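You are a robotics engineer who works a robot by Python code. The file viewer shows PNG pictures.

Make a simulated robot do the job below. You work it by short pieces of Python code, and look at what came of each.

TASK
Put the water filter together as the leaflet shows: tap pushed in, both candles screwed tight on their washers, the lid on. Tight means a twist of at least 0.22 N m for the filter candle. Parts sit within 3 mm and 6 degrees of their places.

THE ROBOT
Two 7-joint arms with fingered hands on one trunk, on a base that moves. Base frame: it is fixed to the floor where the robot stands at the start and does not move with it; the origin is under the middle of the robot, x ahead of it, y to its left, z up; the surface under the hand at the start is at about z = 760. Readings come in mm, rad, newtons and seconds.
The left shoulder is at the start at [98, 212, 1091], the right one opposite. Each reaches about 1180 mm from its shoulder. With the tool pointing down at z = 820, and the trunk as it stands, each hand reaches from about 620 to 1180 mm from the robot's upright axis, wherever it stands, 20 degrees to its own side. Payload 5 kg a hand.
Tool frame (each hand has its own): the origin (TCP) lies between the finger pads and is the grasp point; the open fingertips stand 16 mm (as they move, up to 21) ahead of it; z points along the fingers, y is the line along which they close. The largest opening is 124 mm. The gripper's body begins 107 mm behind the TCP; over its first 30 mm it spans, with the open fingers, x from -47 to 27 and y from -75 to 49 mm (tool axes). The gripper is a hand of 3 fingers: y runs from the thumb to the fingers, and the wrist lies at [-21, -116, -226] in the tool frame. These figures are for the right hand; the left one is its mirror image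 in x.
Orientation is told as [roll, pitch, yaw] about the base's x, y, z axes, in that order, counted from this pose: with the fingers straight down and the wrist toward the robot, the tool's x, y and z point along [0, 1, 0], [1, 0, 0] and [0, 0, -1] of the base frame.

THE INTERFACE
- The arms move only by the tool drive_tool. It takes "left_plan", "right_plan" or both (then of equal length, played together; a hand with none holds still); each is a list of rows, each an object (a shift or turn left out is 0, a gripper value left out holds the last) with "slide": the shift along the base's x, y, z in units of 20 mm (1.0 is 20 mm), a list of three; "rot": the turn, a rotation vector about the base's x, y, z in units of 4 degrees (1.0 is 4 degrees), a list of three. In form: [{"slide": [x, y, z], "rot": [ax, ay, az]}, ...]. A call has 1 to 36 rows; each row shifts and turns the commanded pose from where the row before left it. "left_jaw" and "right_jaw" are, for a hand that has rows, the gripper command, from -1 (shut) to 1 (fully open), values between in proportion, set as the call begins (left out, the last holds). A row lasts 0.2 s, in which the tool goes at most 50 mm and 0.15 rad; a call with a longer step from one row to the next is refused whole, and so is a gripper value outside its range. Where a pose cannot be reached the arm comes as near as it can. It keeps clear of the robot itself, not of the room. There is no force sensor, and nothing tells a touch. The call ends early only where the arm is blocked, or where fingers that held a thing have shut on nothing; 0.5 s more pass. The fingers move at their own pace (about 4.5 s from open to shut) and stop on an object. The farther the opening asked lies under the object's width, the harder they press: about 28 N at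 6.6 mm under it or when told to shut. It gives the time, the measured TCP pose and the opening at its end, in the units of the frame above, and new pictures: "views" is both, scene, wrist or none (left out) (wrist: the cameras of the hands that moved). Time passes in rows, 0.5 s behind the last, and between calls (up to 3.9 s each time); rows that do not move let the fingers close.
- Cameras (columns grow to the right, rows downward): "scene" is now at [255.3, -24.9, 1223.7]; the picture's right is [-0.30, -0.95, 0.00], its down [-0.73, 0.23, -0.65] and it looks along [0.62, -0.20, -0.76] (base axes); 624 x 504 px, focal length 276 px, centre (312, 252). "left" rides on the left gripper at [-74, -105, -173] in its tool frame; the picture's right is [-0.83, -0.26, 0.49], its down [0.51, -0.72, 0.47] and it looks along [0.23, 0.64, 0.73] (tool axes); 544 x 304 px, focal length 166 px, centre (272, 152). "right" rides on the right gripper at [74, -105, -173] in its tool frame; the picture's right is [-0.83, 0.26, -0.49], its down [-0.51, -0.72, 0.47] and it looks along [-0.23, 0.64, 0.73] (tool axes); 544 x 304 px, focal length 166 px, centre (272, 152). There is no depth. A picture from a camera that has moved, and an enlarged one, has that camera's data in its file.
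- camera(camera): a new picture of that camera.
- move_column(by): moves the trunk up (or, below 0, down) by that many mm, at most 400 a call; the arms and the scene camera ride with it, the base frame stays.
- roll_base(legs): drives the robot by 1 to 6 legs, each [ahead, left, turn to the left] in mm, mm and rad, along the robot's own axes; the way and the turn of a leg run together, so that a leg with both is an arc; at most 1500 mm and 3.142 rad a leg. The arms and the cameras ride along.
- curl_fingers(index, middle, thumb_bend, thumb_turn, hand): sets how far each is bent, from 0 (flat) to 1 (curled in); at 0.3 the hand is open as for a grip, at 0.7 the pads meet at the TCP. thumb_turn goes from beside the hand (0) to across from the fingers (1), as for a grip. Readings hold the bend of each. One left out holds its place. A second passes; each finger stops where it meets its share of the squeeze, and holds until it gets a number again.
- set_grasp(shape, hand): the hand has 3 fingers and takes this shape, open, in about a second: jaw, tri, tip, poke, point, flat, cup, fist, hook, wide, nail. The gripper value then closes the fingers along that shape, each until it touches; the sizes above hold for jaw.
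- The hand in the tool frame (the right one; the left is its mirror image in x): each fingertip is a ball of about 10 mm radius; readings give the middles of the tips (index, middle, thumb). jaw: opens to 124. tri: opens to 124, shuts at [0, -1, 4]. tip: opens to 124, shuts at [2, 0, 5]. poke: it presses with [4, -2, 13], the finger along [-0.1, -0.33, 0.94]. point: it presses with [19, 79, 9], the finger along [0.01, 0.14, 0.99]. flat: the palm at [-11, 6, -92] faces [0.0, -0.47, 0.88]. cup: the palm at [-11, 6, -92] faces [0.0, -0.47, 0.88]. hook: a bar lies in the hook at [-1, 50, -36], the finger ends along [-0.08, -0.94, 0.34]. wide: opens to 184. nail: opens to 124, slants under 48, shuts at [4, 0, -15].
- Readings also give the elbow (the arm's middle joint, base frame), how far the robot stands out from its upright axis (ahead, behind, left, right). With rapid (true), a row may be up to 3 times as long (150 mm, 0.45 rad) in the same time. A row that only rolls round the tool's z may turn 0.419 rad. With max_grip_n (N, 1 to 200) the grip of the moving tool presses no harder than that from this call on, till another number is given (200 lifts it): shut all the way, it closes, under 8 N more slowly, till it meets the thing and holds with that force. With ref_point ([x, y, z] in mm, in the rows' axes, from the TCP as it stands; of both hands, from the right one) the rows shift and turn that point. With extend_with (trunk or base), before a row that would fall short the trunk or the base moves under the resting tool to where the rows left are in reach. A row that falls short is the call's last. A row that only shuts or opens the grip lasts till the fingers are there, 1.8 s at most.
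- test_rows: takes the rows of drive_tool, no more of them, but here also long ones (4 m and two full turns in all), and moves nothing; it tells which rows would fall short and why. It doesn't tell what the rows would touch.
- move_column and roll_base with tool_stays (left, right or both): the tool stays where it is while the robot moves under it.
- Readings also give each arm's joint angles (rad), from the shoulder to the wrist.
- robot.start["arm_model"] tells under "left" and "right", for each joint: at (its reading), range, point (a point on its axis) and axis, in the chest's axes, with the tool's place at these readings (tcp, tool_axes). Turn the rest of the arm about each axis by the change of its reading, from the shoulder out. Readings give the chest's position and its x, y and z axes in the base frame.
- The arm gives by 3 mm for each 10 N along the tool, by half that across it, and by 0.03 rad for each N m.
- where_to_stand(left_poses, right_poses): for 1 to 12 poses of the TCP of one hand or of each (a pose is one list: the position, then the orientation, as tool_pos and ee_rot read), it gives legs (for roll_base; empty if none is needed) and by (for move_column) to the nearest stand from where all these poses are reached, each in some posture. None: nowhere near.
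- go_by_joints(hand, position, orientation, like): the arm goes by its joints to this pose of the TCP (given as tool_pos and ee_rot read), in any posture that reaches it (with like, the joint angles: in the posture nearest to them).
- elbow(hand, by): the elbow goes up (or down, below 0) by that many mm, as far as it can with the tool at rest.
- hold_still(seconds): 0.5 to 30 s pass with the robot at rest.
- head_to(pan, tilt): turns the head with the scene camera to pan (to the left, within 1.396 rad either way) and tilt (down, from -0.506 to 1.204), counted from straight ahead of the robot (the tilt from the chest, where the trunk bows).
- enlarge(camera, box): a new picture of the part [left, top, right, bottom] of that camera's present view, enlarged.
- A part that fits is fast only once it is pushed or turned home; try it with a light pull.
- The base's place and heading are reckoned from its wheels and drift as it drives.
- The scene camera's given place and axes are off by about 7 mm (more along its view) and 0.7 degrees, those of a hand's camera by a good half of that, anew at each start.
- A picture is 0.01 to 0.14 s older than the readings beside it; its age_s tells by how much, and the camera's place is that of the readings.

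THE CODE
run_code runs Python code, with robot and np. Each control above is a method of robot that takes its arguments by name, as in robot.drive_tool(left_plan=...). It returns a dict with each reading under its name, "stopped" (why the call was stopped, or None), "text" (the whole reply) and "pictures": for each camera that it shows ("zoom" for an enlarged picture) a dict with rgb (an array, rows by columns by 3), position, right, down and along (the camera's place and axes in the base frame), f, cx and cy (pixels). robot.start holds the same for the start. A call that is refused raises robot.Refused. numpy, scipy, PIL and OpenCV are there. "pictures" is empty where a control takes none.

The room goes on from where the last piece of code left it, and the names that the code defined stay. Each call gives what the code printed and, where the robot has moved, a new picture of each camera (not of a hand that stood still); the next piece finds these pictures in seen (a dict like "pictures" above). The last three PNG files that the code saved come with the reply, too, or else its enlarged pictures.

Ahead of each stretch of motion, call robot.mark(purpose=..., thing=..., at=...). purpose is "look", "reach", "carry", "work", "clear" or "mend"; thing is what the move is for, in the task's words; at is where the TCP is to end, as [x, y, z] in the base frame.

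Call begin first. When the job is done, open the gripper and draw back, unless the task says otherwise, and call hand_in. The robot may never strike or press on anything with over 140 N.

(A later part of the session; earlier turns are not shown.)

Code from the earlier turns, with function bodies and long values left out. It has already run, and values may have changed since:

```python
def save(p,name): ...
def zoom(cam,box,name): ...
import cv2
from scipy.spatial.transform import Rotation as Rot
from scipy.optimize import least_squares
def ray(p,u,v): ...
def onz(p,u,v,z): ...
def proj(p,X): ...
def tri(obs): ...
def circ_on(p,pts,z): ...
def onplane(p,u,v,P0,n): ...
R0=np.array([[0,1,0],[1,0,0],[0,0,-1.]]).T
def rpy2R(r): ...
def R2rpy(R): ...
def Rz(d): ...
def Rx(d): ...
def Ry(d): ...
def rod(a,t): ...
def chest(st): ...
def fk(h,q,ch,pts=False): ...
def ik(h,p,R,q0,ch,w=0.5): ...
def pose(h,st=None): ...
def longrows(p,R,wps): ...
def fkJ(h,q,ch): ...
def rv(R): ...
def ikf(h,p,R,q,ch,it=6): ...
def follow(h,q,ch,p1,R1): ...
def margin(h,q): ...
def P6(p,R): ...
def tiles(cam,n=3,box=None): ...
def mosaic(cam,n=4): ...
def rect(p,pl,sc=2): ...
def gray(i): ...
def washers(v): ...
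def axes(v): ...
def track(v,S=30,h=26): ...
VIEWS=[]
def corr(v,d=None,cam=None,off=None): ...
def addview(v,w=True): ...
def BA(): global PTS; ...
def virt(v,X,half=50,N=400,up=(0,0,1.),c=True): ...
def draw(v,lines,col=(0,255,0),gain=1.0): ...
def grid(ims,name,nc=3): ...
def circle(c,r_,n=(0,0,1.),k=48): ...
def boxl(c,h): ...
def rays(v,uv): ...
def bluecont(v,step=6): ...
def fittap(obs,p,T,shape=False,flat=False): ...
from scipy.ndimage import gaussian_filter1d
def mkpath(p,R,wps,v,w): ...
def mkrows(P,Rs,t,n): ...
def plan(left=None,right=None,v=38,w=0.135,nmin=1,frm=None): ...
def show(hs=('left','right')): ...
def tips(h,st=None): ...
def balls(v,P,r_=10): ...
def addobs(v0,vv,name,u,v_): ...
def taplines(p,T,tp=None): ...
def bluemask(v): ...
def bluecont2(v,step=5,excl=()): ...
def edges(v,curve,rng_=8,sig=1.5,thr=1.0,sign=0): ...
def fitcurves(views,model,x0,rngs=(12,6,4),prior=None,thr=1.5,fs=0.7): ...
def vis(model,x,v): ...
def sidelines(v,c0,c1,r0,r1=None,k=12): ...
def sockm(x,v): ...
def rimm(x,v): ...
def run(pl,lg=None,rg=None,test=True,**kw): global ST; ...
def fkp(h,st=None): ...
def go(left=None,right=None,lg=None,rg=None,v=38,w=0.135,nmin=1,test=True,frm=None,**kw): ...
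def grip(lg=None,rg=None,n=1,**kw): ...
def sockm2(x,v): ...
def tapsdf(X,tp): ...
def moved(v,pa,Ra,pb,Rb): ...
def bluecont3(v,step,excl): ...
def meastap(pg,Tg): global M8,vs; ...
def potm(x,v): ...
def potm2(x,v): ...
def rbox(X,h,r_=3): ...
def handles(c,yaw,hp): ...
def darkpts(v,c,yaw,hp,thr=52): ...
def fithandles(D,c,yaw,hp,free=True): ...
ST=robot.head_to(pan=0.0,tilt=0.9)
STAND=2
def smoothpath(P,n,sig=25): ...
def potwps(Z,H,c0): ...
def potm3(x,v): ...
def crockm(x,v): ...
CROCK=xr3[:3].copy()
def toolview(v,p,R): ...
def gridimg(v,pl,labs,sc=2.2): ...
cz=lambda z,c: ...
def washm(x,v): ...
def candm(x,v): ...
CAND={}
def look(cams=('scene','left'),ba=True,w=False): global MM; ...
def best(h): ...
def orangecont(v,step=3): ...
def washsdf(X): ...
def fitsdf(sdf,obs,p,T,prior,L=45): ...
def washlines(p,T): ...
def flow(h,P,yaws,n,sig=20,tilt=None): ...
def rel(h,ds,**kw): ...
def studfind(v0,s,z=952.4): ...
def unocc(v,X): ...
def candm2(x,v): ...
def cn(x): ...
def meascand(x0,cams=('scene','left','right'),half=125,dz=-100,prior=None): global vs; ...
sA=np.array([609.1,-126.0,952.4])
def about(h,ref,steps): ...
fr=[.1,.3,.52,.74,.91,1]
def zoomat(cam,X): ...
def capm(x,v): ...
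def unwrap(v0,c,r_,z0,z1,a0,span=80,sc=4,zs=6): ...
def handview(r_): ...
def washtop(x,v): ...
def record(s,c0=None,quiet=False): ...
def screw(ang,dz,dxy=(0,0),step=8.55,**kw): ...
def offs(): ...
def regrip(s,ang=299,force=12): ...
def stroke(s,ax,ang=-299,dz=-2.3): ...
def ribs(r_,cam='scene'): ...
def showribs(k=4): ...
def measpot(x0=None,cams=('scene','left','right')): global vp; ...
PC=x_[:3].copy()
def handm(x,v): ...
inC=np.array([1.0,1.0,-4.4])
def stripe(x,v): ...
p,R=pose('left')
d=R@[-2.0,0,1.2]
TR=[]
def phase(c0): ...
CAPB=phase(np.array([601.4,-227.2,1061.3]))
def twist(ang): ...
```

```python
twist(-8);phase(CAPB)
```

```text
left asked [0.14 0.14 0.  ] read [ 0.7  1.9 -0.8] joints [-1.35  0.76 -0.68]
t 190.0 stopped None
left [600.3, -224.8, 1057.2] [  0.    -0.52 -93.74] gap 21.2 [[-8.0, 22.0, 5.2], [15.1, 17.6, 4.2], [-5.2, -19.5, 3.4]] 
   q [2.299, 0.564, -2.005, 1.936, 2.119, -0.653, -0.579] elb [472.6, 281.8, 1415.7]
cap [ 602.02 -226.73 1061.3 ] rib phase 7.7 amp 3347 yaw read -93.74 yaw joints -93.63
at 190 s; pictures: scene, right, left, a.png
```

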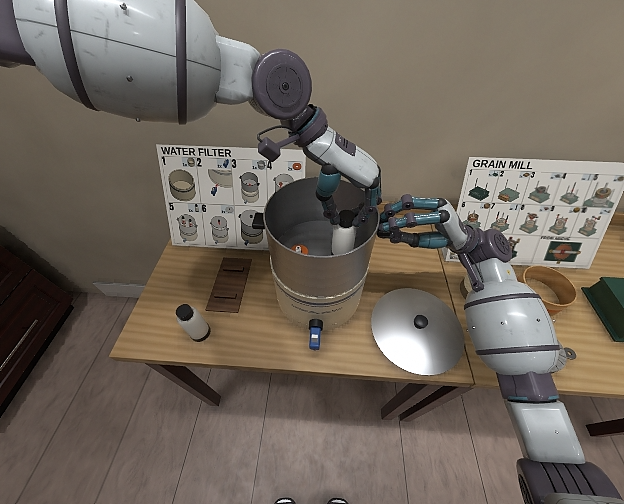

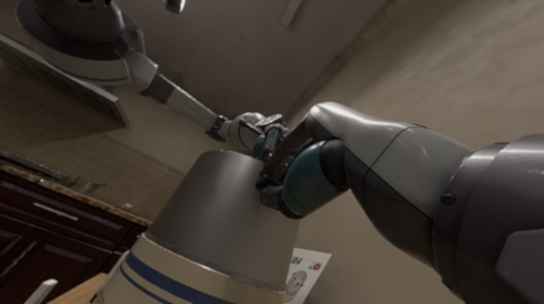

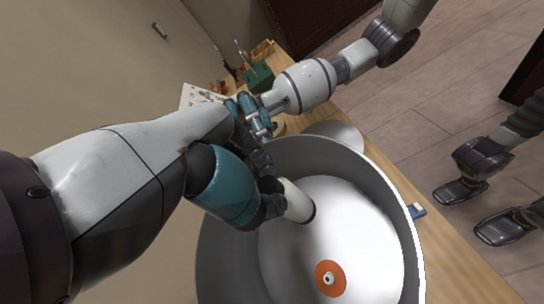

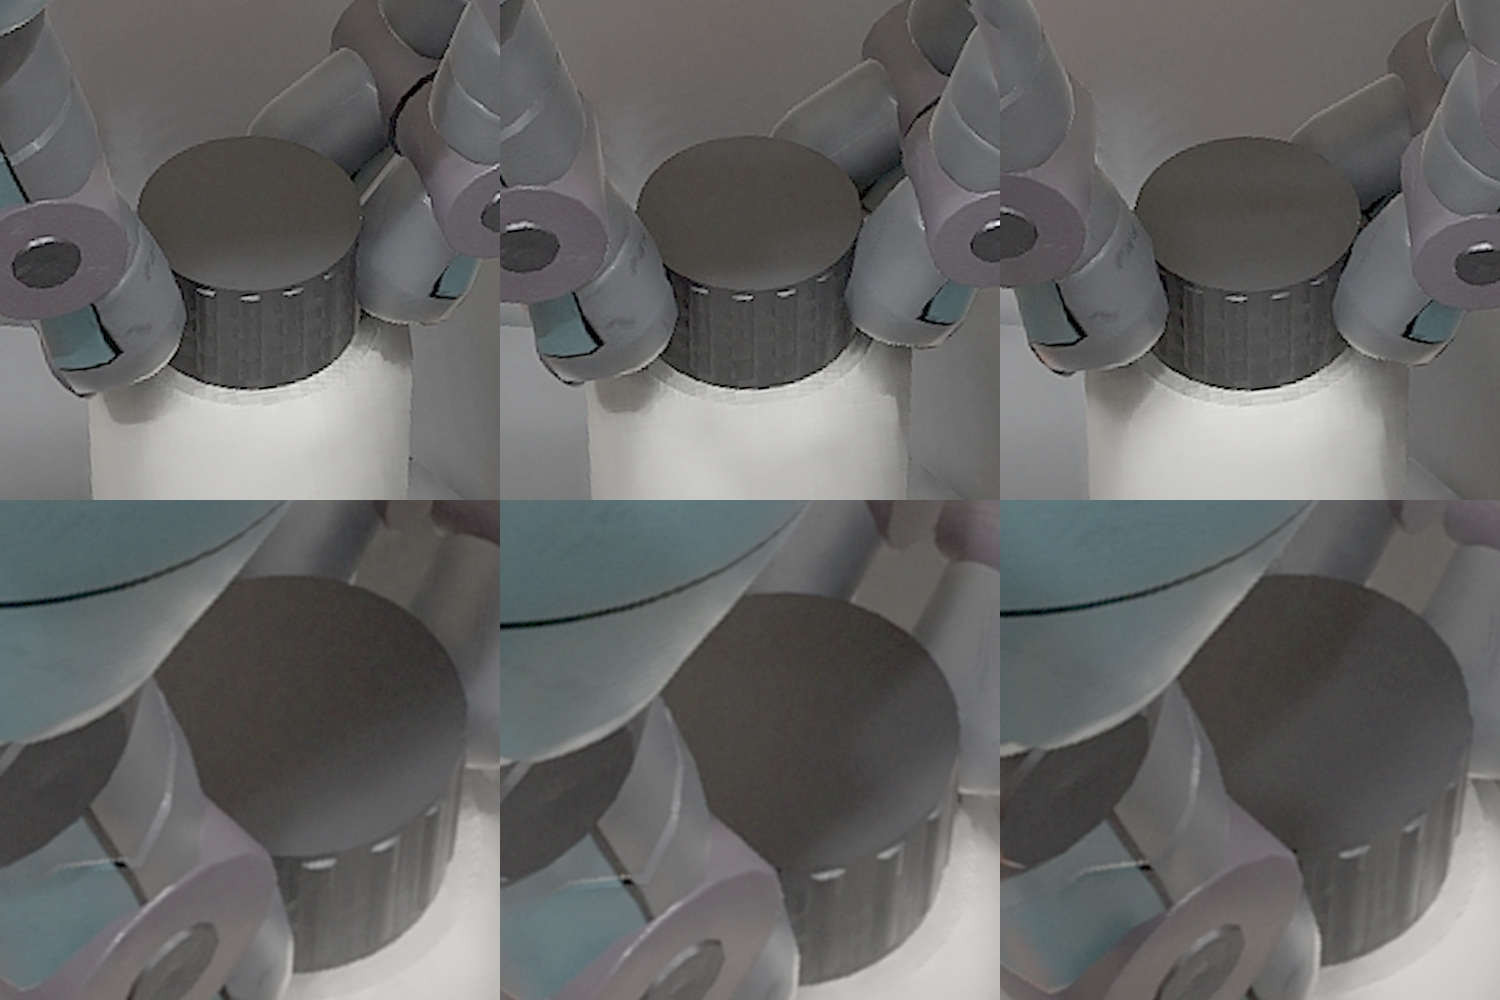

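```python
def springback(va,vb):
    g=lambda v:cv2.createCLAHE(3,(8,8)).apply(cv2.cvtColor(v['rgb'],cv2.COLOR_RGB2GRAY))
    A,B=g(va),g(vb);P=cv2.goodFeaturesToTrack(A,400,0.02,15,blockSize=9)
    Q,ok,er=cv2.calcOpticalFlowPyrLK(A,B,P,None,winSize=(31,31),maxLevel=3);P=P[ok[:,0]>0,0]+.5;Q=Q[ok[:,0]>0,0]+.5
    m=np.linalg.norm(P-Q,axis=1)>0.7;v=corr(va);d=rays(v,P);m&=d[:,2]<-0.15
    X=v['position']+d*((770-v['position'][2])/d[:,2])[:,None];Y=v['position']+d*((1068-v['position'][2])/d[:,2])[:,None]
    m&=(X[:,0]>380)&(X[:,0]<800)&(np.linalg.norm(Y[:,:2]-CROCK[:2],axis=1)>125);X=X[m];Q=Q[m]
    def f(x): return np.r_[(proj(moved(v,v['position'],np.eye(3),v['position']+x[:3],Rot.from_rotvec(np.radians(x[3:])).as_matrix()),X)-Q).ravel(),x[:3]*.2]
    s=least_squares(f,np.zeros(6),loss='cauchy',f_scale=.5);return s.x,len(X),np.median(np.abs(s.fun))
va=mosaic('left');va['stand']=STAND;y0=np.degrees([ST['left_ee_rot'][2],R2rpy(fkp('left')[1])[2]])
robot.mark(purpose='clear',thing='filter candle',at=[600,-225,1115])
grip(lg=42,n=2)
vb=mosaic('left');print('spring-back',np.degrees([ST['left_ee_rot'][2],R2rpy(fkp('left')[1])[2]])-y0,springback(va,vb))
phase(CAPB)
p,R=pose('left');c=CAND['c1'][:3];s=np.array([607.1,-127.1,952.4])
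for yp in (-95,-70):
    wps=[(p+[0,0,55],R),([c[0]+40,c[1]-60,1110],Rz(yp)@R0),([c[0],c[1],960],Rz(yp)@R0),([c[0],c[1],879],Rz(yp)@R0),([c[0],c[1],930],Rz(yp)@R0),([600,30,1215],Rz(-50)@R0),([s[0],s[1],1220],Rz(85)@R0),([s[0],s[1],1065],Rz(85)@R0)]+[([s[0],s[1],1060],Rz(y)@R0) for y in range(65,-230,-20)]
    print(yp,robot.test_rows(left_plan=longrows(p,R,wps))['text'].split('\n')[0],len(wps))
```

```text
left asked [0 0 0] read [-1.  -1.   0.3] joints [-1.63 -2.42  1.86]
t 191.9 stopped None
left [599.3, -225.8, 1057.5] [  0.    -0.46 -94.6 ] gap 41.5 [[-9.1, 30.9, 5.5], [15.9, 29.8, 5.2], [-1.4, -32.3, 4.9]] 
   q [2.292, 0.562, -1.995, 1.929, 2.128, -0.667, -0.6] elb [474.8, 280.4, 1414.0]
spring-back [-0.86 -0.96] (array([ 3.74, -0.78, -0.92,  0.05,  0.04, -0.94]), 103, np.float64(0.8489661447808885))
cap [ 602.13 -226.74 1061.3 ] rib phase 8.7 amp 2784 yaw read -94.6 yaw joints -94.6
-95 every row is in reach 23
-70 every row is in reach 23
at 192 s; pictures: scene, left, a.png
```

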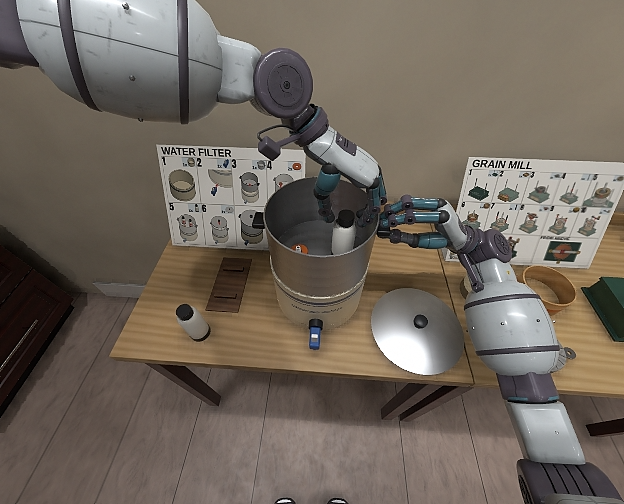

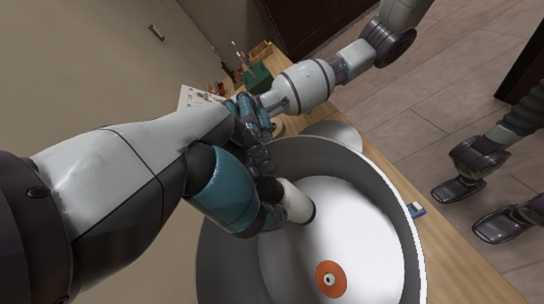

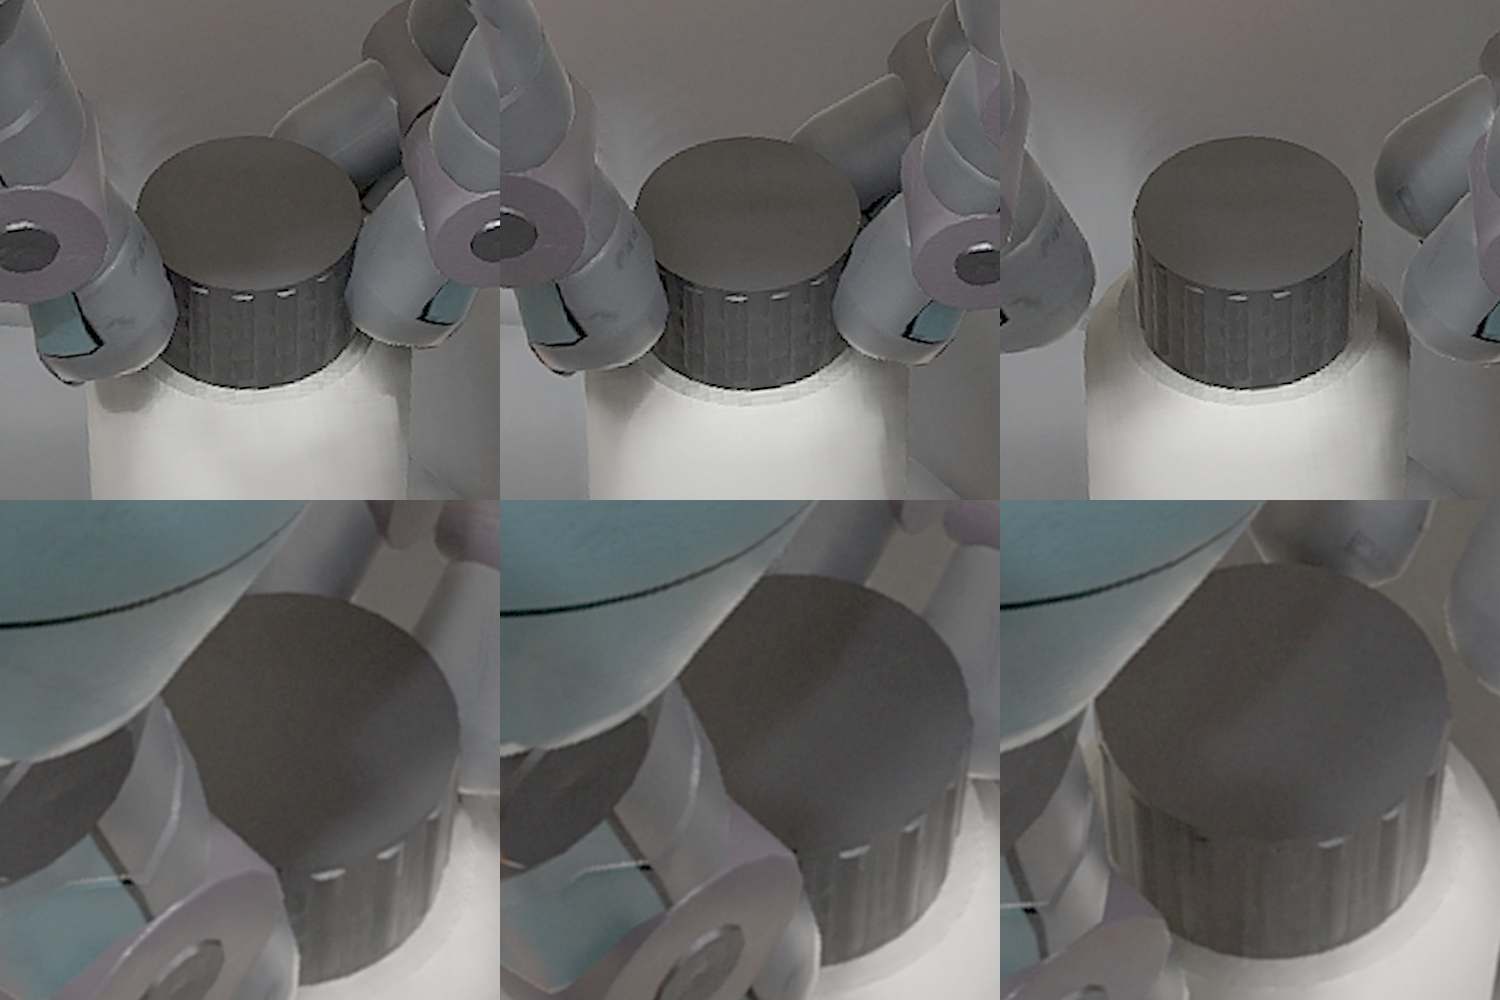

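```python
Rc_=Rz(-80)@R0;gc=np.r_[c[:2],875]-Rc_@[2.5,0.5,4.5]
robot.mark(purpose='reach',thing='filter candle',at=gc.tolist())
run(flow('left',[p+[0,0,58],[540,-20,1115],[gc[0],gc[1],1010],gc+[0,0,35]],[-95,-95,-88,-80,-80],17,15),lg=46)
look(('scene','left'))
vs=[virt(MM['left'],[c[0],c[1],840],75,600),virt(MM['scene'],CROCK+[0,0,80],140,600)]
xw,e,n=fitcurves(vs[:1],candm,CAND['c1'],rngs=(8,4,3),prior=[0,0,100,100,100,100,100]);print(xw,e)
print(studfind(MM['scene'],sA))
grid([draw(vs[0],vis(candm,xw,vs[0]),gain=1.5),draw(vs[1],[],gain=1.3)],'a.png')
```

```text
left asked [-117.48  352.46 -143.58] read [-119.4  352.5 -145.1] joints [-117.8   353.73 -145.85]
t 195.8 stopped None
left [479.9, 126.7, 912.4] [  0.29   0.46 -80.27] gap 45.8 [[-9.0, 33.3, 5.2], [15.8, 32.8, 5.2], [0.1, -34.0, 4.3]] 
   q [2.192, 1.417, -2.192, 2.213, 1.857, -0.744, -0.871] elb [172.6, 524.9, 1292.2]
scene 51 []
left 10 []
dev {'scene': array([-0.,  0.,  0., -0., -0.,  0.]), 'left': array([ 0.6,  0.1, -0.4, -0.3,  0.5, -0.2])}
[484.1  126.23 883.33  15.99  24.03 760.54  24.8 ] 0.24
(array([ 609.31, -126.13,  952.4 ]), 146)
at 196 s; pictures: scene, left, a.png
```

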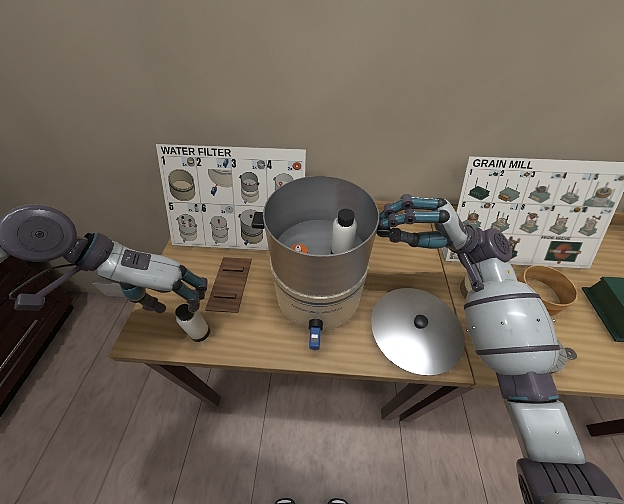

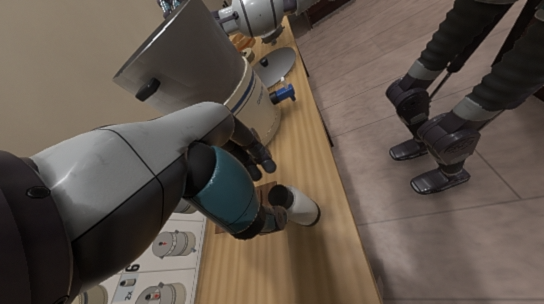

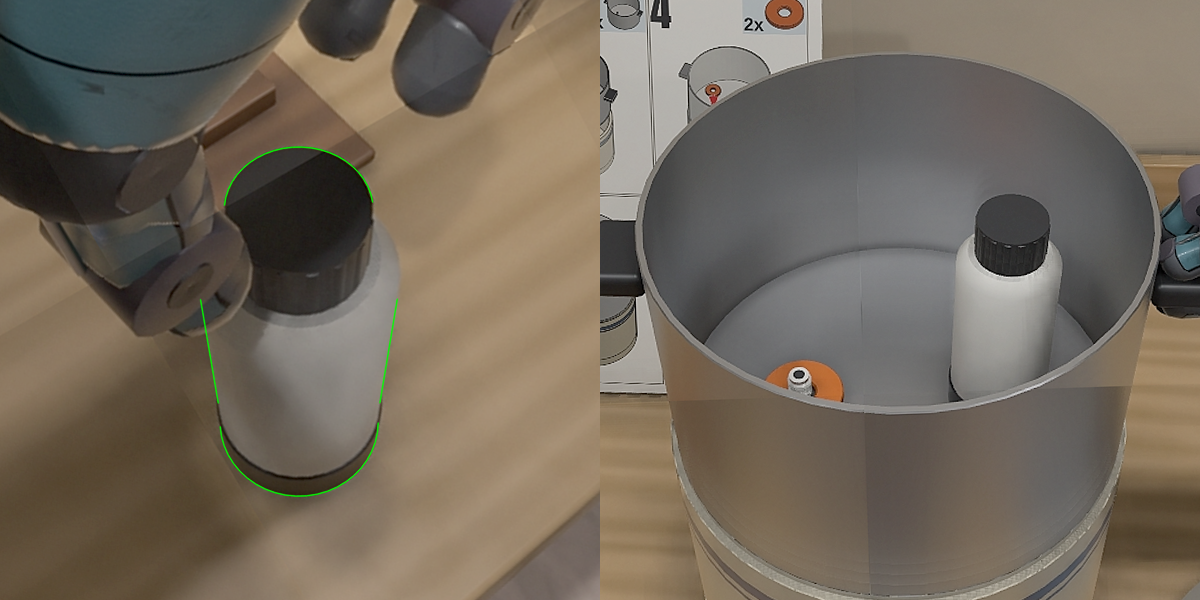

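```python
MS2=MM
gc=np.r_[xw[:2],875]-Rc_@[2.7,0.7,4.5];p,R=best('left')
go(left=[([gc[0],gc[1],p[2]-9],Rc_),(gc,None)],v=11,frm={'left':(p,R)})
print(Rc_.T@(xw[:3]-best('left')[0]))
grip(lg=0,max_grip_n=18)
assert 20<ST['left_finger_gap']<28
look(('scene','left'),ba=False);xk=meascand([*xw[:3],0,0],('scene','left'),80,-50,prior=[0,0,10,0,0])
assert np.hypot(*xk[3:])<2.5
p,R=pose('left');inC=R.T@(xk[:3]-p)
sA=np.array([609.3,-126.1,952.4]);Rs=Rz(85)@R0;t=sA+[0,0,90+122.6]-Rs@inC
robot.mark(purpose='carry',thing='filter candle',at=(t-[0,0,98]).tolist())
Z=smoothpath([[*p,-80],[p[0],p[1],935,-80],[585,35,1200,-25],[t[0],-30,1222,10],[t[0],t[1],1222,60],[*t,85]],60,14)
cost=np.r_[0,np.cumsum(np.maximum(np.linalg.norm(np.diff(Z[:,:3],axis=0),axis=1)/32,np.abs(np.diff(Z[:,3]))/7.3))];n=int(np.ceil(cost[-1]))+2
wt=np.minimum(1,np.minimum(np.arange(n)+.8,np.arange(n)[::-1]+.7)/2);u=np.cumsum(wt)/wt.sum()*cost[-1];Z=np.c_[[np.interp(u,cost,Z[:,k]) for k in range(4)]].T;print(n)
run({'left_plan':longrows(p,R,[(z[:3],Rz(z[3])@R0) for z in Z])})
look(('scene','left','right'))
p,R=pose('left');xk=meascand([*(p+R@inC),0,0],('scene','left'))
for c_ in ('scene','left'): print(c_,studfind(MM[c_],sA))
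```

```text
left asked [  0.68   0.06 -33.1 ] read [  1.6   0.3 -33.1] joints [  1.38   0.8  -33.07]
t 197.1 stopped None
left [481.5, 127.0, 879.3] [ -0.06  -0.06 -79.76] gap 45.8 [[-9.0, 33.3, 5.2], [15.8, 32.8, 5.2], [0.1, -34.0, 4.3]] 
   q [2.037, 1.396, -2.114, 2.176, 1.838, -0.689, -0.897] elb [182.3, 519.2, 1280.2]
[ 1.82  1.04 -3.81]
left asked [0 0 0] read [-0.1 -0.3  0.4] joints [-0.87 -0.08  0.07]
t 198.8 stopped None
left [481.4, 126.7, 879.7] [  0.06  -0.17 -79.76] gap 22.9 [[-7.9, 21.3, 5.4], [16.4, 21.0, 4.8], [-0.6, -21.2, 3.2]] 
   q [2.037, 1.398, -2.114, 2.178, 1.838, -0.689, -0.899] elb [182.3, 519.2, 1280.2]
candle [484.4  125.97 883.34  -0.04   0.17] 0.67 in hand [ 2.83  1.27 -3.64] bottom [484.05 125.87 760.74]
28
left asked [ 130.61 -254.31  281.66] read [ 132.1 -252.8  282.9] joints [ 132.26 -253.81  282.18]
t 204.9 stopped None
left [613.5, -126.1, 1162.6] [-0.46 -0.11 84.86] gap 21.6 [[-8.3, 20.0, 4.8], [15.7, 19.1, 4.0], [-0.8, -22.4, 4.3]] 
   q [2.615, 0.26, -2.093, 1.894, 1.92, -1.738, 2.845] elb [455.8, 145.6, 1562.2]
scene 48 []
left 60 []
right 5 []
dev {'scene': array([ 0.1,  0.1, -0.1,  0. , -0. ,  0.1]), 'left': array([ 0.6,  0.1, -0.9, -0. ,  0.4, -1.4]), 'right': array([-0.5,  0.5,  0.1, -0.7, -0.7,  0.6])}
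candle [ 611.24 -125.68 1165.07    1.15    0.18] 0.27 in hand [ 2.27  0.22 -2.49] bottom [ 610.85 -123.22 1042.5 ]
scene (array([ 609.35, -125.94,  952.4 ]), 65)
left (array([ 608.83, -125.84,  952.4 ]), 53)
at 205 s; pictures: scene, left, a.png
```

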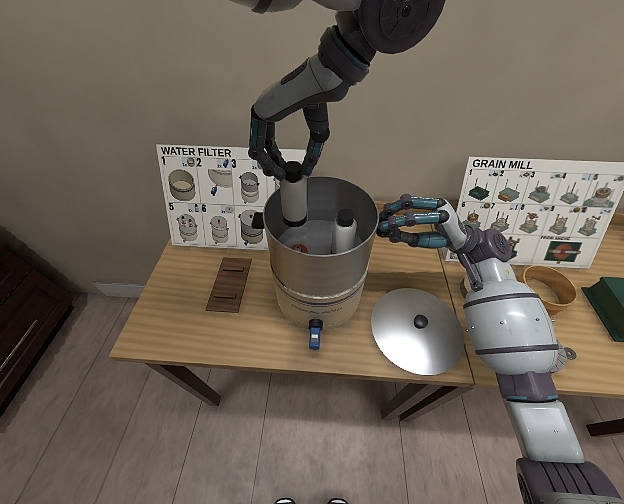

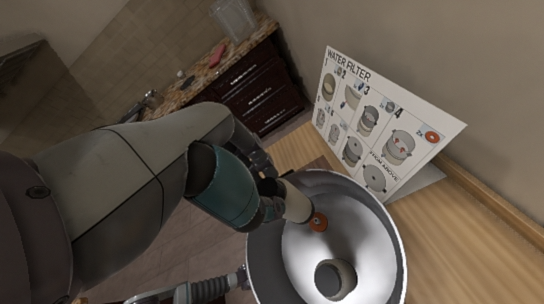

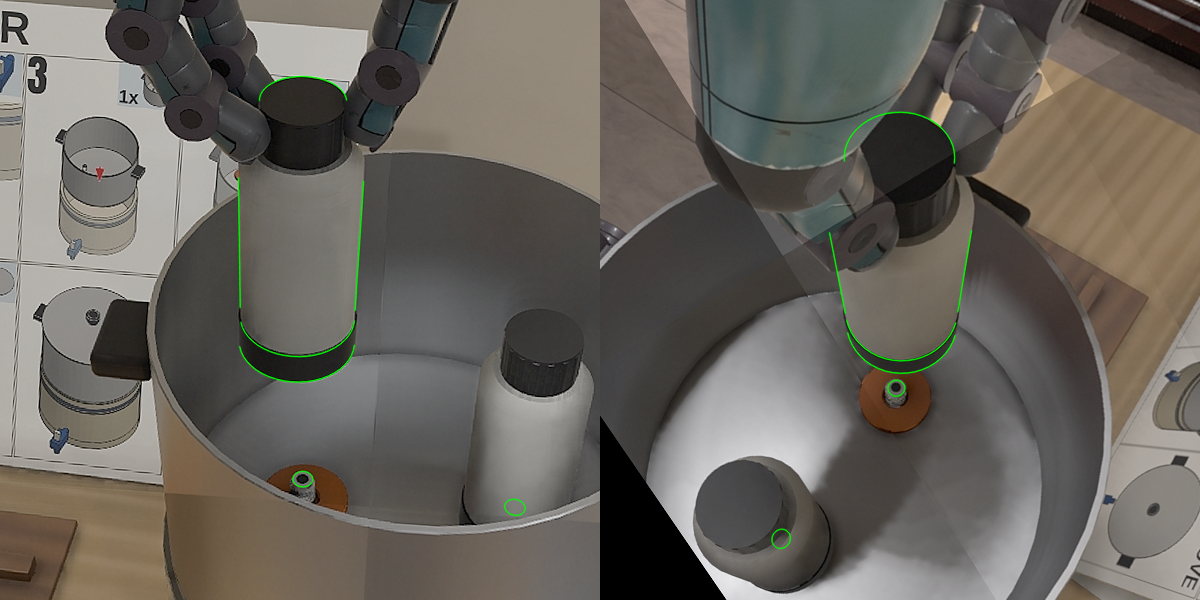

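```python
sA=np.array([609.1,-125.9,952.4]);inC=np.array([2.4,0.5,-3.0])
b=xk[:3]-122.6*cn(xk);d=sA+[0,0,3]-b
run(about('left',b,[(d*[min(1,2*f),min(1,2*f),f],np.array([-xk[3],-xk[4],0])*min(1,2*f)) for f in fr]))
look(('scene','left'))
p,R=pose('left');xk=meascand([*(p+R@inC),0,0],('scene','left'))
```

```text
left asked [ -2.13  -0.27 -87.06] read [ -2.3  -3.6 -86.4] joints [ -2.47  -3.21 -86.87]
t 206.6 stopped None
left [611.2, -129.7, 1076.2] [-0.63  0.92 84.74] gap 21.4 [[-8.3, 20.0, 4.8], [15.7, 19.1, 4.0], [-0.8, -22.4, 4.3]] 
   q [2.505, 0.236, -2.145, 1.925, 1.831, -1.641, 2.934] elb [485.8, 135.4, 1516.5]
scene 46 []
left 61 []
dev {'scene': array([-0. ,  0.1, -0.1, -0. , -0. ,  0. ]), 'left': array([ 0.6,  0.4, -1.4,  0. , -0.1,  0.5])}
candle [ 608.12 -128.22 1078.08    0.28    0.26] 0.43 in hand [ 3.18  1.17 -1.94] bottom [ 607.56 -127.61  955.48]
at 207 s; pictures: scene, left, a.png
```

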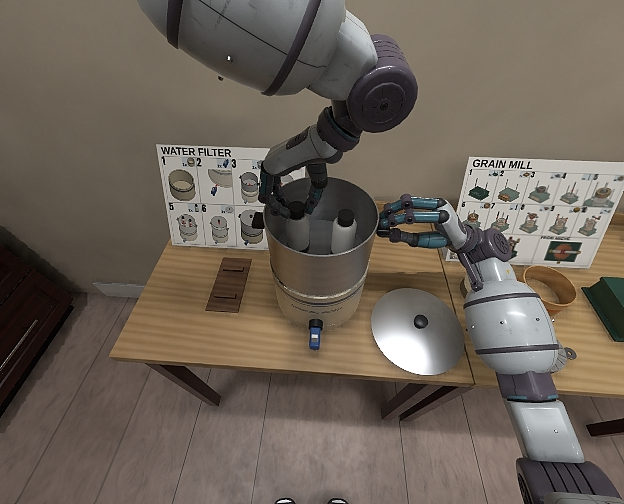

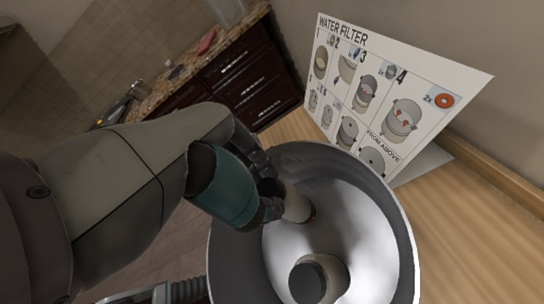

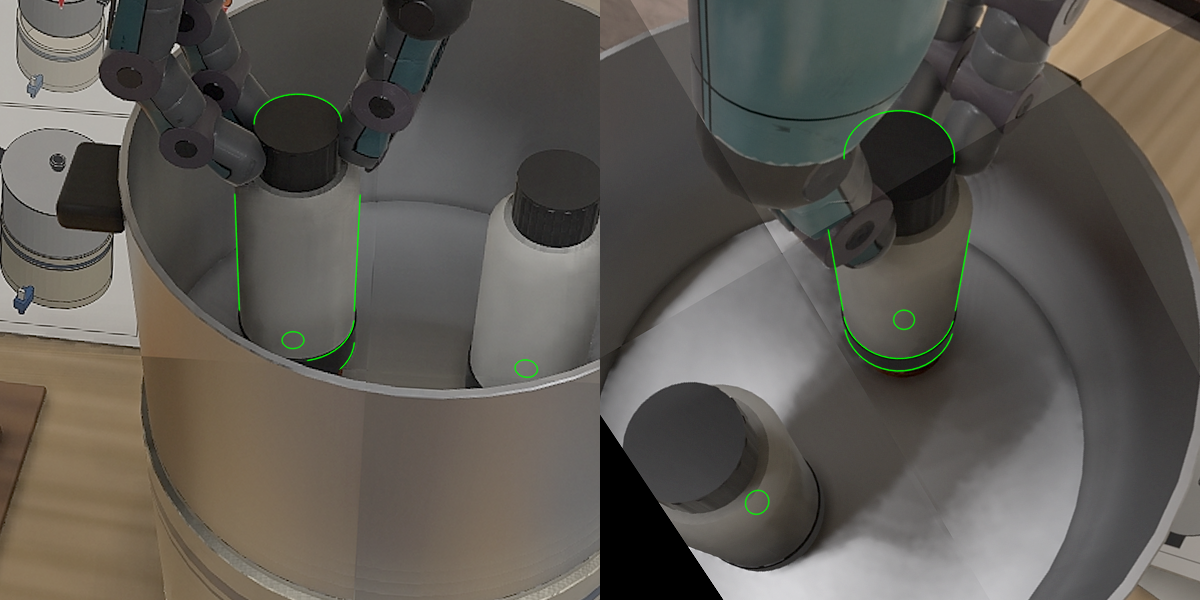

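```python
inC=np.array([2.8,0.9,-2.3])
rel('left',[[1.3,1.5,-0.5],[0,0,-2.5],[0,0,-3],[0,0,-3]])
look(('scene','left'))
p,R=pose('left');xk=meascand([*(p+R@inC),0,0],('scene','left'))
```

```text
left asked [ 1.3  1.5 -9. ] read [ 1.3  2.4 -9.4] joints [ 1.09  2.95 -9.7 ]
t 207.7 stopped None
left [612.5, -127.3, 1066.8] [-0.57  0.92 84.74] gap 21.4 [[-8.3, 20.0, 4.8], [15.7, 19.1, 4.0], [-0.8, -22.4, 4.3]] 
   q [2.492, 0.237, -2.154, 1.925, 1.819, -1.634, 2.937] elb [488.7, 135.9, 1513.0]
scene 46 []
left 62 []
dev {'scene': array([-0. ,  0.1,  0. ,  0. , -0. ,  0.1]), 'left': array([ 0.4, -1.4,  0.3,  0.9, -0.1, -0.1])}
candle [ 609.31 -125.96 1069.59    0.31    0.1 ] 0.45 in hand [ 3.28  0.99 -2.84] bottom [ 609.1  -125.3   946.99]
at 208 s; pictures: scene, left, a.png
```

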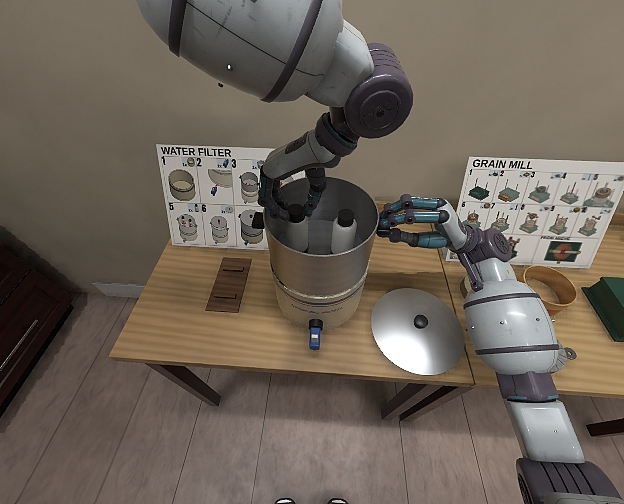

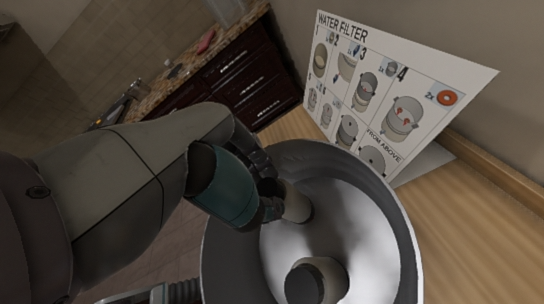

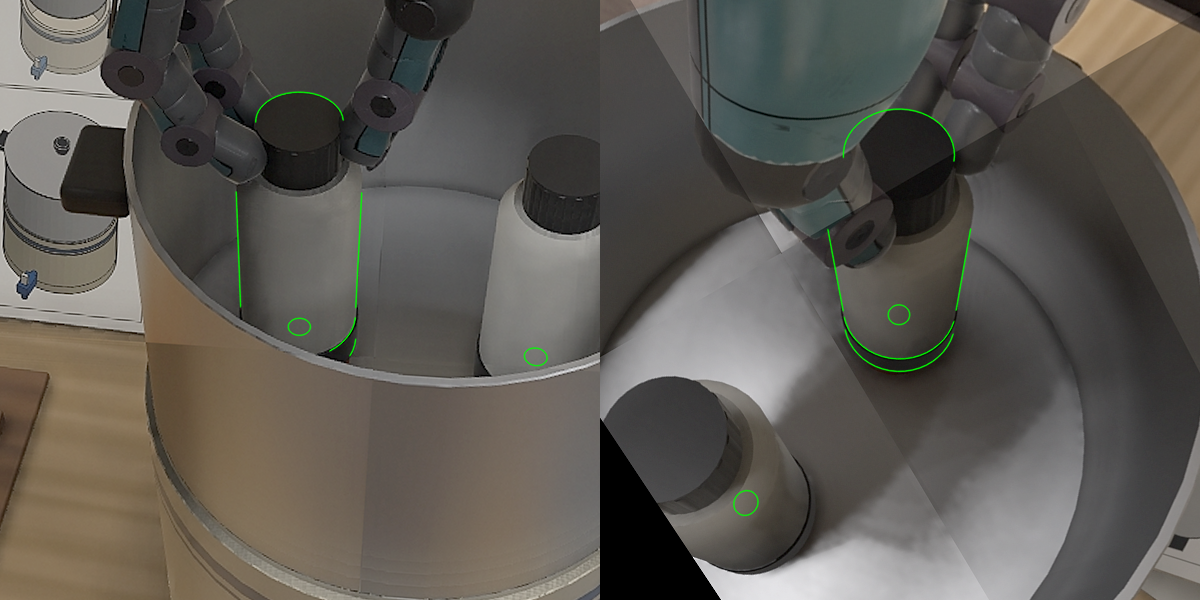

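```python
inC=np.array([3.0,0.9,-2.6])
rel('left',[[0,-0.2,-2.5],[0,0,-2.8]])
look(('scene','left'))
p,R=pose('left');xk=meascand([*(p+R@inC),0,0],('scene','left'))
assert 1065.5<xk[2]<1068.7
robot.mark(purpose='work',thing='filter candle',at=[float(sA[0]),float(sA[1]),1057.])
screw(-299,-1.6,(sA[:2]-xk[:2])*.6)
look(('scene','left'))
p,R=pose('left');xk=meascand([*(p+R@inC),0,0],('scene','left'))
```

```text
left asked [ 0.  -0.2 -5.3] read [ 0.2  0.  -2.5] joints [ 0.37  1.43 -1.14]
t 208.3 stopped None
left [612.7, -127.3, 1064.3] [-0.69  0.92 84.91] gap 22.0 [[-8.3, 20.0, 4.8], [15.9, 20.4, 4.0], [0.8, -22.7, 3.9]] 
   q [2.487, 0.236, -2.154, 1.923, 1.815, -1.634, 2.941] elb [488.4, 137.4, 1512.5]
scene 46 []
left 60 []
dev {'scene': array([-0.1, -0.1,  0.1, -0. , -0. , -0. ]), 'left': array([-0.3,  0.9, -0.9, -0.2,  0.2, -0.5])}
candle [ 608.88 -126.16 1067.91    0.28   -0.15] 0.43 in hand [ 3.86  0.74 -3.67] bottom [ 609.2  -125.57  945.31]
left asked [-0.33  3.35 -1.6 ] read [-1.8  5.3 -1.9] joints [-1.39  3.63 -2.2 ]
t 215.9 stopped None
left [610.9, -122.0, 1062.4] [ -0.23   0.97 146.28] gap 21.4 [[-8.3, 20.0, 4.8], [14.8, 20.4, 4.0], [0.2, -22.6, 3.9]] 
   q [2.168, 0.37, -1.843, 1.663, 2.131, -1.864, -2.468] elb [522.2, 194.6, 1374.4]
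scene 49 []
left 22 []
dev {'scene': array([-0. , -0.1,  0.2, -0. , -0. , -0. ]), 'left': array([-0. ,  0.2, -0.3,  0.3, -0. , -0.5])}
candle [ 608.15 -125.66 1067.17    0.15   -0.59] 0.45 in hand [ 4.55  0.17 -4.79] bottom [ 609.42 -125.34  944.58]
at 216 s; pictures: scene, left, a.png
```

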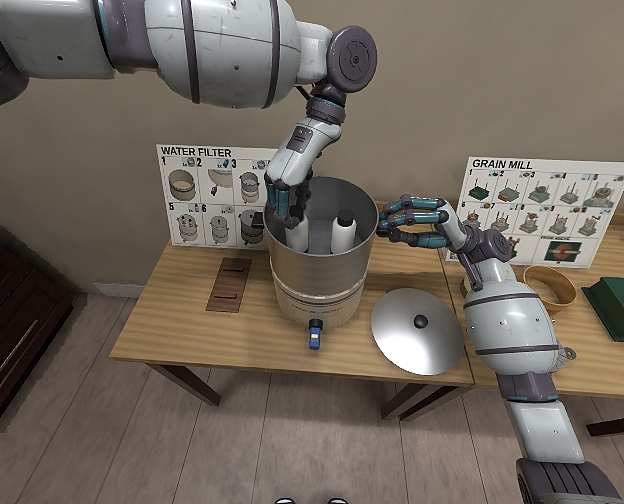

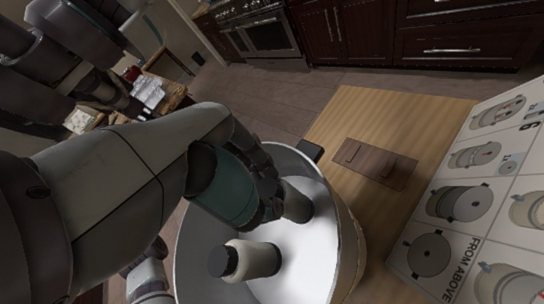

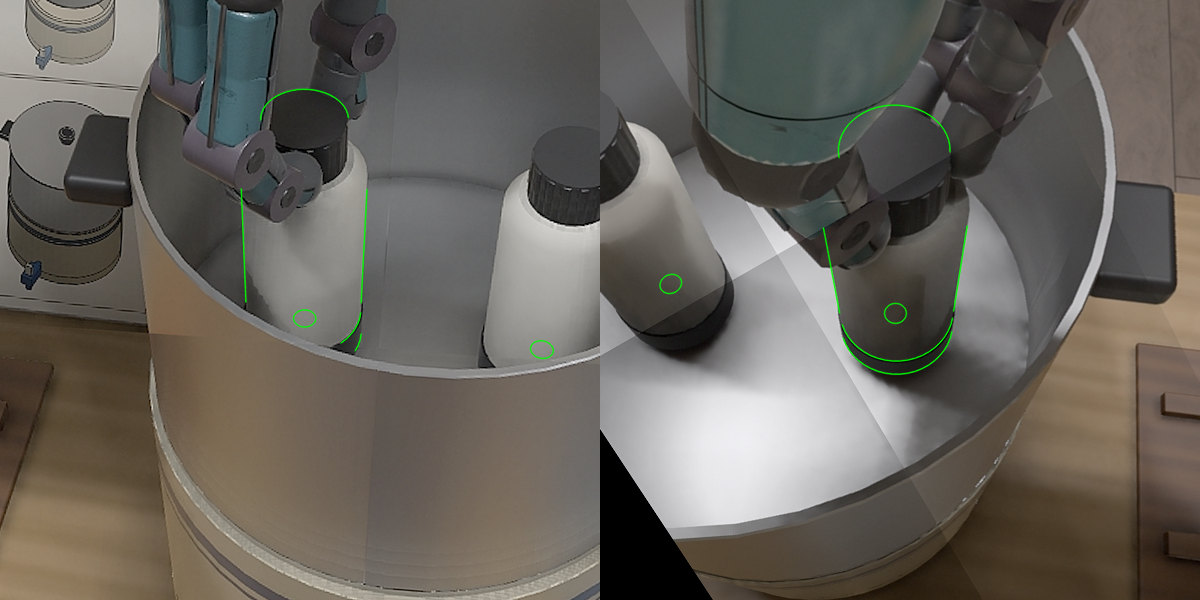

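```python
def capz(z0,M=None,showit=True):
    out=[];ims=[]
    for c0 in (np.array([609.2,-125.9,z0]),np.array([602.1,-226.7,1061.3])):
        v=virt(M or zoomat('scene',c0-[0,0,10]),c0-[0,0,8],36,500)
        x,e,n=min([fitcurves([v],capm,c0+[0,0,dz],rngs=(6,4,4),thr=.5,prior=[100,0,0]) for dz in (.8,0,-.8,-1.6)],key=lambda a:a[1]-a[2]/500);out.append(x);ims.append(draw(v,vis(capm,x,v),gain=2))
    if showit: grid(ims,'a.png')
    print('caps',out[0],out[1],'left to go',round(out[0][2]-out[1][2],2));return out[0]
sv_=[v for v in VIEWS if v['cam']=='scene']
capz(1067.5,sv_[-2],False);cA=capz(1066.5)
def regripA(cA,ang=299,force=14,tgt=(2.5,1.0,-4.2)):
    global inC
    inC=np.array(tgt);grip(lg=38,n=2)
    p,R=best('left');d=cA-(p+R@inC);print('off',d)
    lev=np.degrees(np.cross(R[:,2],[0,0,-1.]));p,R=pose('left');ref=p+R@inC
    n=int(np.ceil(ang/8.55))+1;wt=np.ones(n);wt[0]=wt[-1]=.5;f=np.cumsum(wt)/wt.sum();wps=[]
    for k in f:
        Wm=Rz(ang*k)@Rot.from_rotvec(np.radians(lev)*k).as_matrix();wps.append((ref+d*[.7*min(1,3*k),.7*min(1,3*k),k]+Wm@(p-ref),Wm@R))
    run({'left_plan':longrows(p,R,wps)})
    p,R=best('left');d=cA-(p+R@inC);print('off',d)
    run({'left_plan':[{'slide':(d*.6/20).tolist()},{},{}]},lg=0,max_grip_n=force)
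    if ST['left_finger_gap']>28: grip(lg=0)
regripA(cA)
cA=capz(cA[2])
```

```text
caps [ 610.19 -125.69 1066.69] [ 602.1  -225.73 1063.05] left to go 3.64
caps [ 609.2  -125.38 1066.38] [ 603.38 -225.32 1061.94] left to go 4.44
left asked [0 0 0] read [ 0.4 -1.3 -1.7] joints [ 1.17 -1.06 -0.55]
t 217.5 stopped None
left [611.3, -123.3, 1060.7] [ -0.29   0.97 146.28] gap 38.0 [[-8.6, 28.7, 5.6], [15.8, 28.5, 4.3], [0.2, -30.0, 3.7]] 
   q [2.168, 0.368, -1.843, 1.662, 2.128, -1.862, -2.468] elb [520.3, 194.4, 1373.8]
off [-0.62 -0.59  1.1 ]
left asked [-0.31 -3.12  1.07] read [ 3.1 -2.3  0. ] joints [ 0.44 -1.72  0.32]
t 225.3 stopped None
left [614.4, -125.6, 1060.7] [-0.11  0.06 85.03] gap 37.7 [[-8.6, 28.7, 5.6], [15.8, 28.5, 4.3], [0.2, -30.0, 3.7]] 
   q [2.409, 0.271, -2.075, 1.916, 1.765, -1.73, 2.962] elb [502.3, 153.7, 1479.0]
off [-2.26 -1.3   0.91]
left asked [-1.36 -0.78  0.55] read [-2.4 -0.2  1.4] joints [-1.59  0.13  0.24]
t 226.4 stopped None
left [612.0, -125.8, 1062.1] [-0.11  0.06 85.03] gap 23.4 [[-8.7, 21.7, 5.1], [16.4, 18.5, 4.5], [0.7, -25.9, 4.5]] 
   q [2.41, 0.272, -2.075, 1.92, 1.766, -1.73, 2.964] elb [498.9, 150.8, 1478.5]
caps [ 609.2  -125.48 1066.48] [ 602.1  -225.14 1063.25] left to go 3.23
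at 226 s; pictures: scene, left, a.png
```

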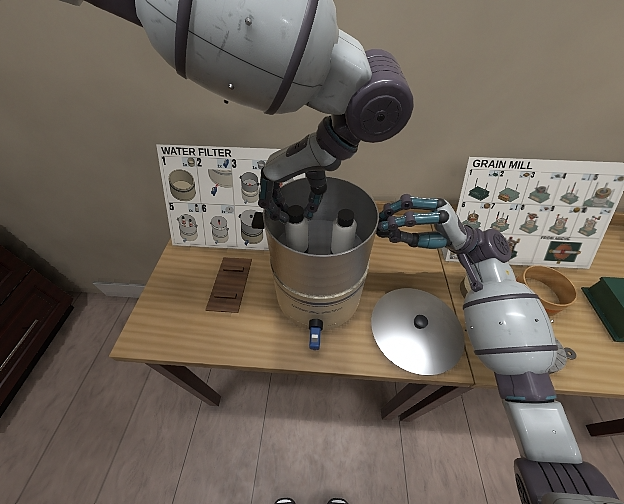

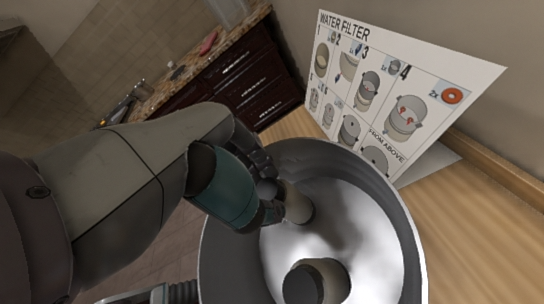

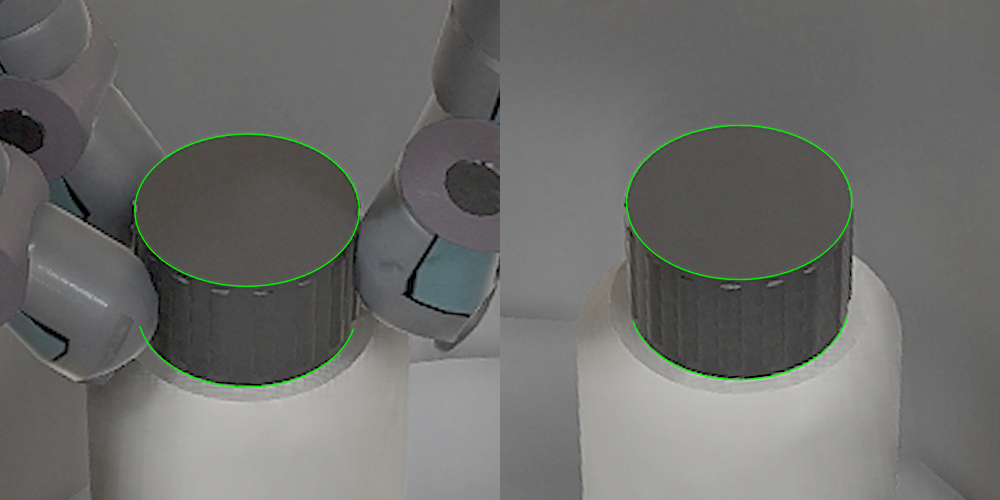

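```python
def strokeA(ang,dz):
    global inC
    p,R=best('left');inC=0.5*inC+0.5*(R.T@(cA-p));print('axis in hand',inC);screw(ang,dz)
strokeA(-299,-1.8)
look(('scene','left','right'))
x_=measpot([*PC,0,0],('scene','left'))
cA=capz(cA[2]-1.2)
```

```text
axis in hand [ 2.57  0.31 -4.29]
left asked [-0.84  2.5  -1.8 ] read [-2.5  1.8 -2.2] joints [-2.3   0.89 -1.51]
t 234.1 stopped None
left [609.5, -124.0, 1059.9] [  0.11   0.06 145.88] gap 21.2 [[-8.6, 18.4, 4.8], [16.1, 18.3, 4.4], [-1.5, -23.5, 4.4]] 
   q [2.162, 0.36, -1.85, 1.653, 2.14, -1.871, -2.477] elb [523.7, 188.9, 1375.8]
scene 49 []
left 23 []
right 4 []
dev {'scene': array([-0. , -0. ,  0.1, -0. , -0.1,  0. ]), 'left': array([ 0.7,  0.5,  0.1, -0.8, -0.2,  0.2]), 'right': array([-0.5,  0.1, -0. , -0.1, -0.5,  0.5])}
pot [-0.18  0.95  0.57  0.02 -0.12] 0.29 bottom [0.12 1.   0.57]
caps [ 609.2  -125.9  1064.36] [ 602.1  -225.76 1061.44] left to go 2.93
at 234 s; pictures: scene, left, b.png, a.png
```

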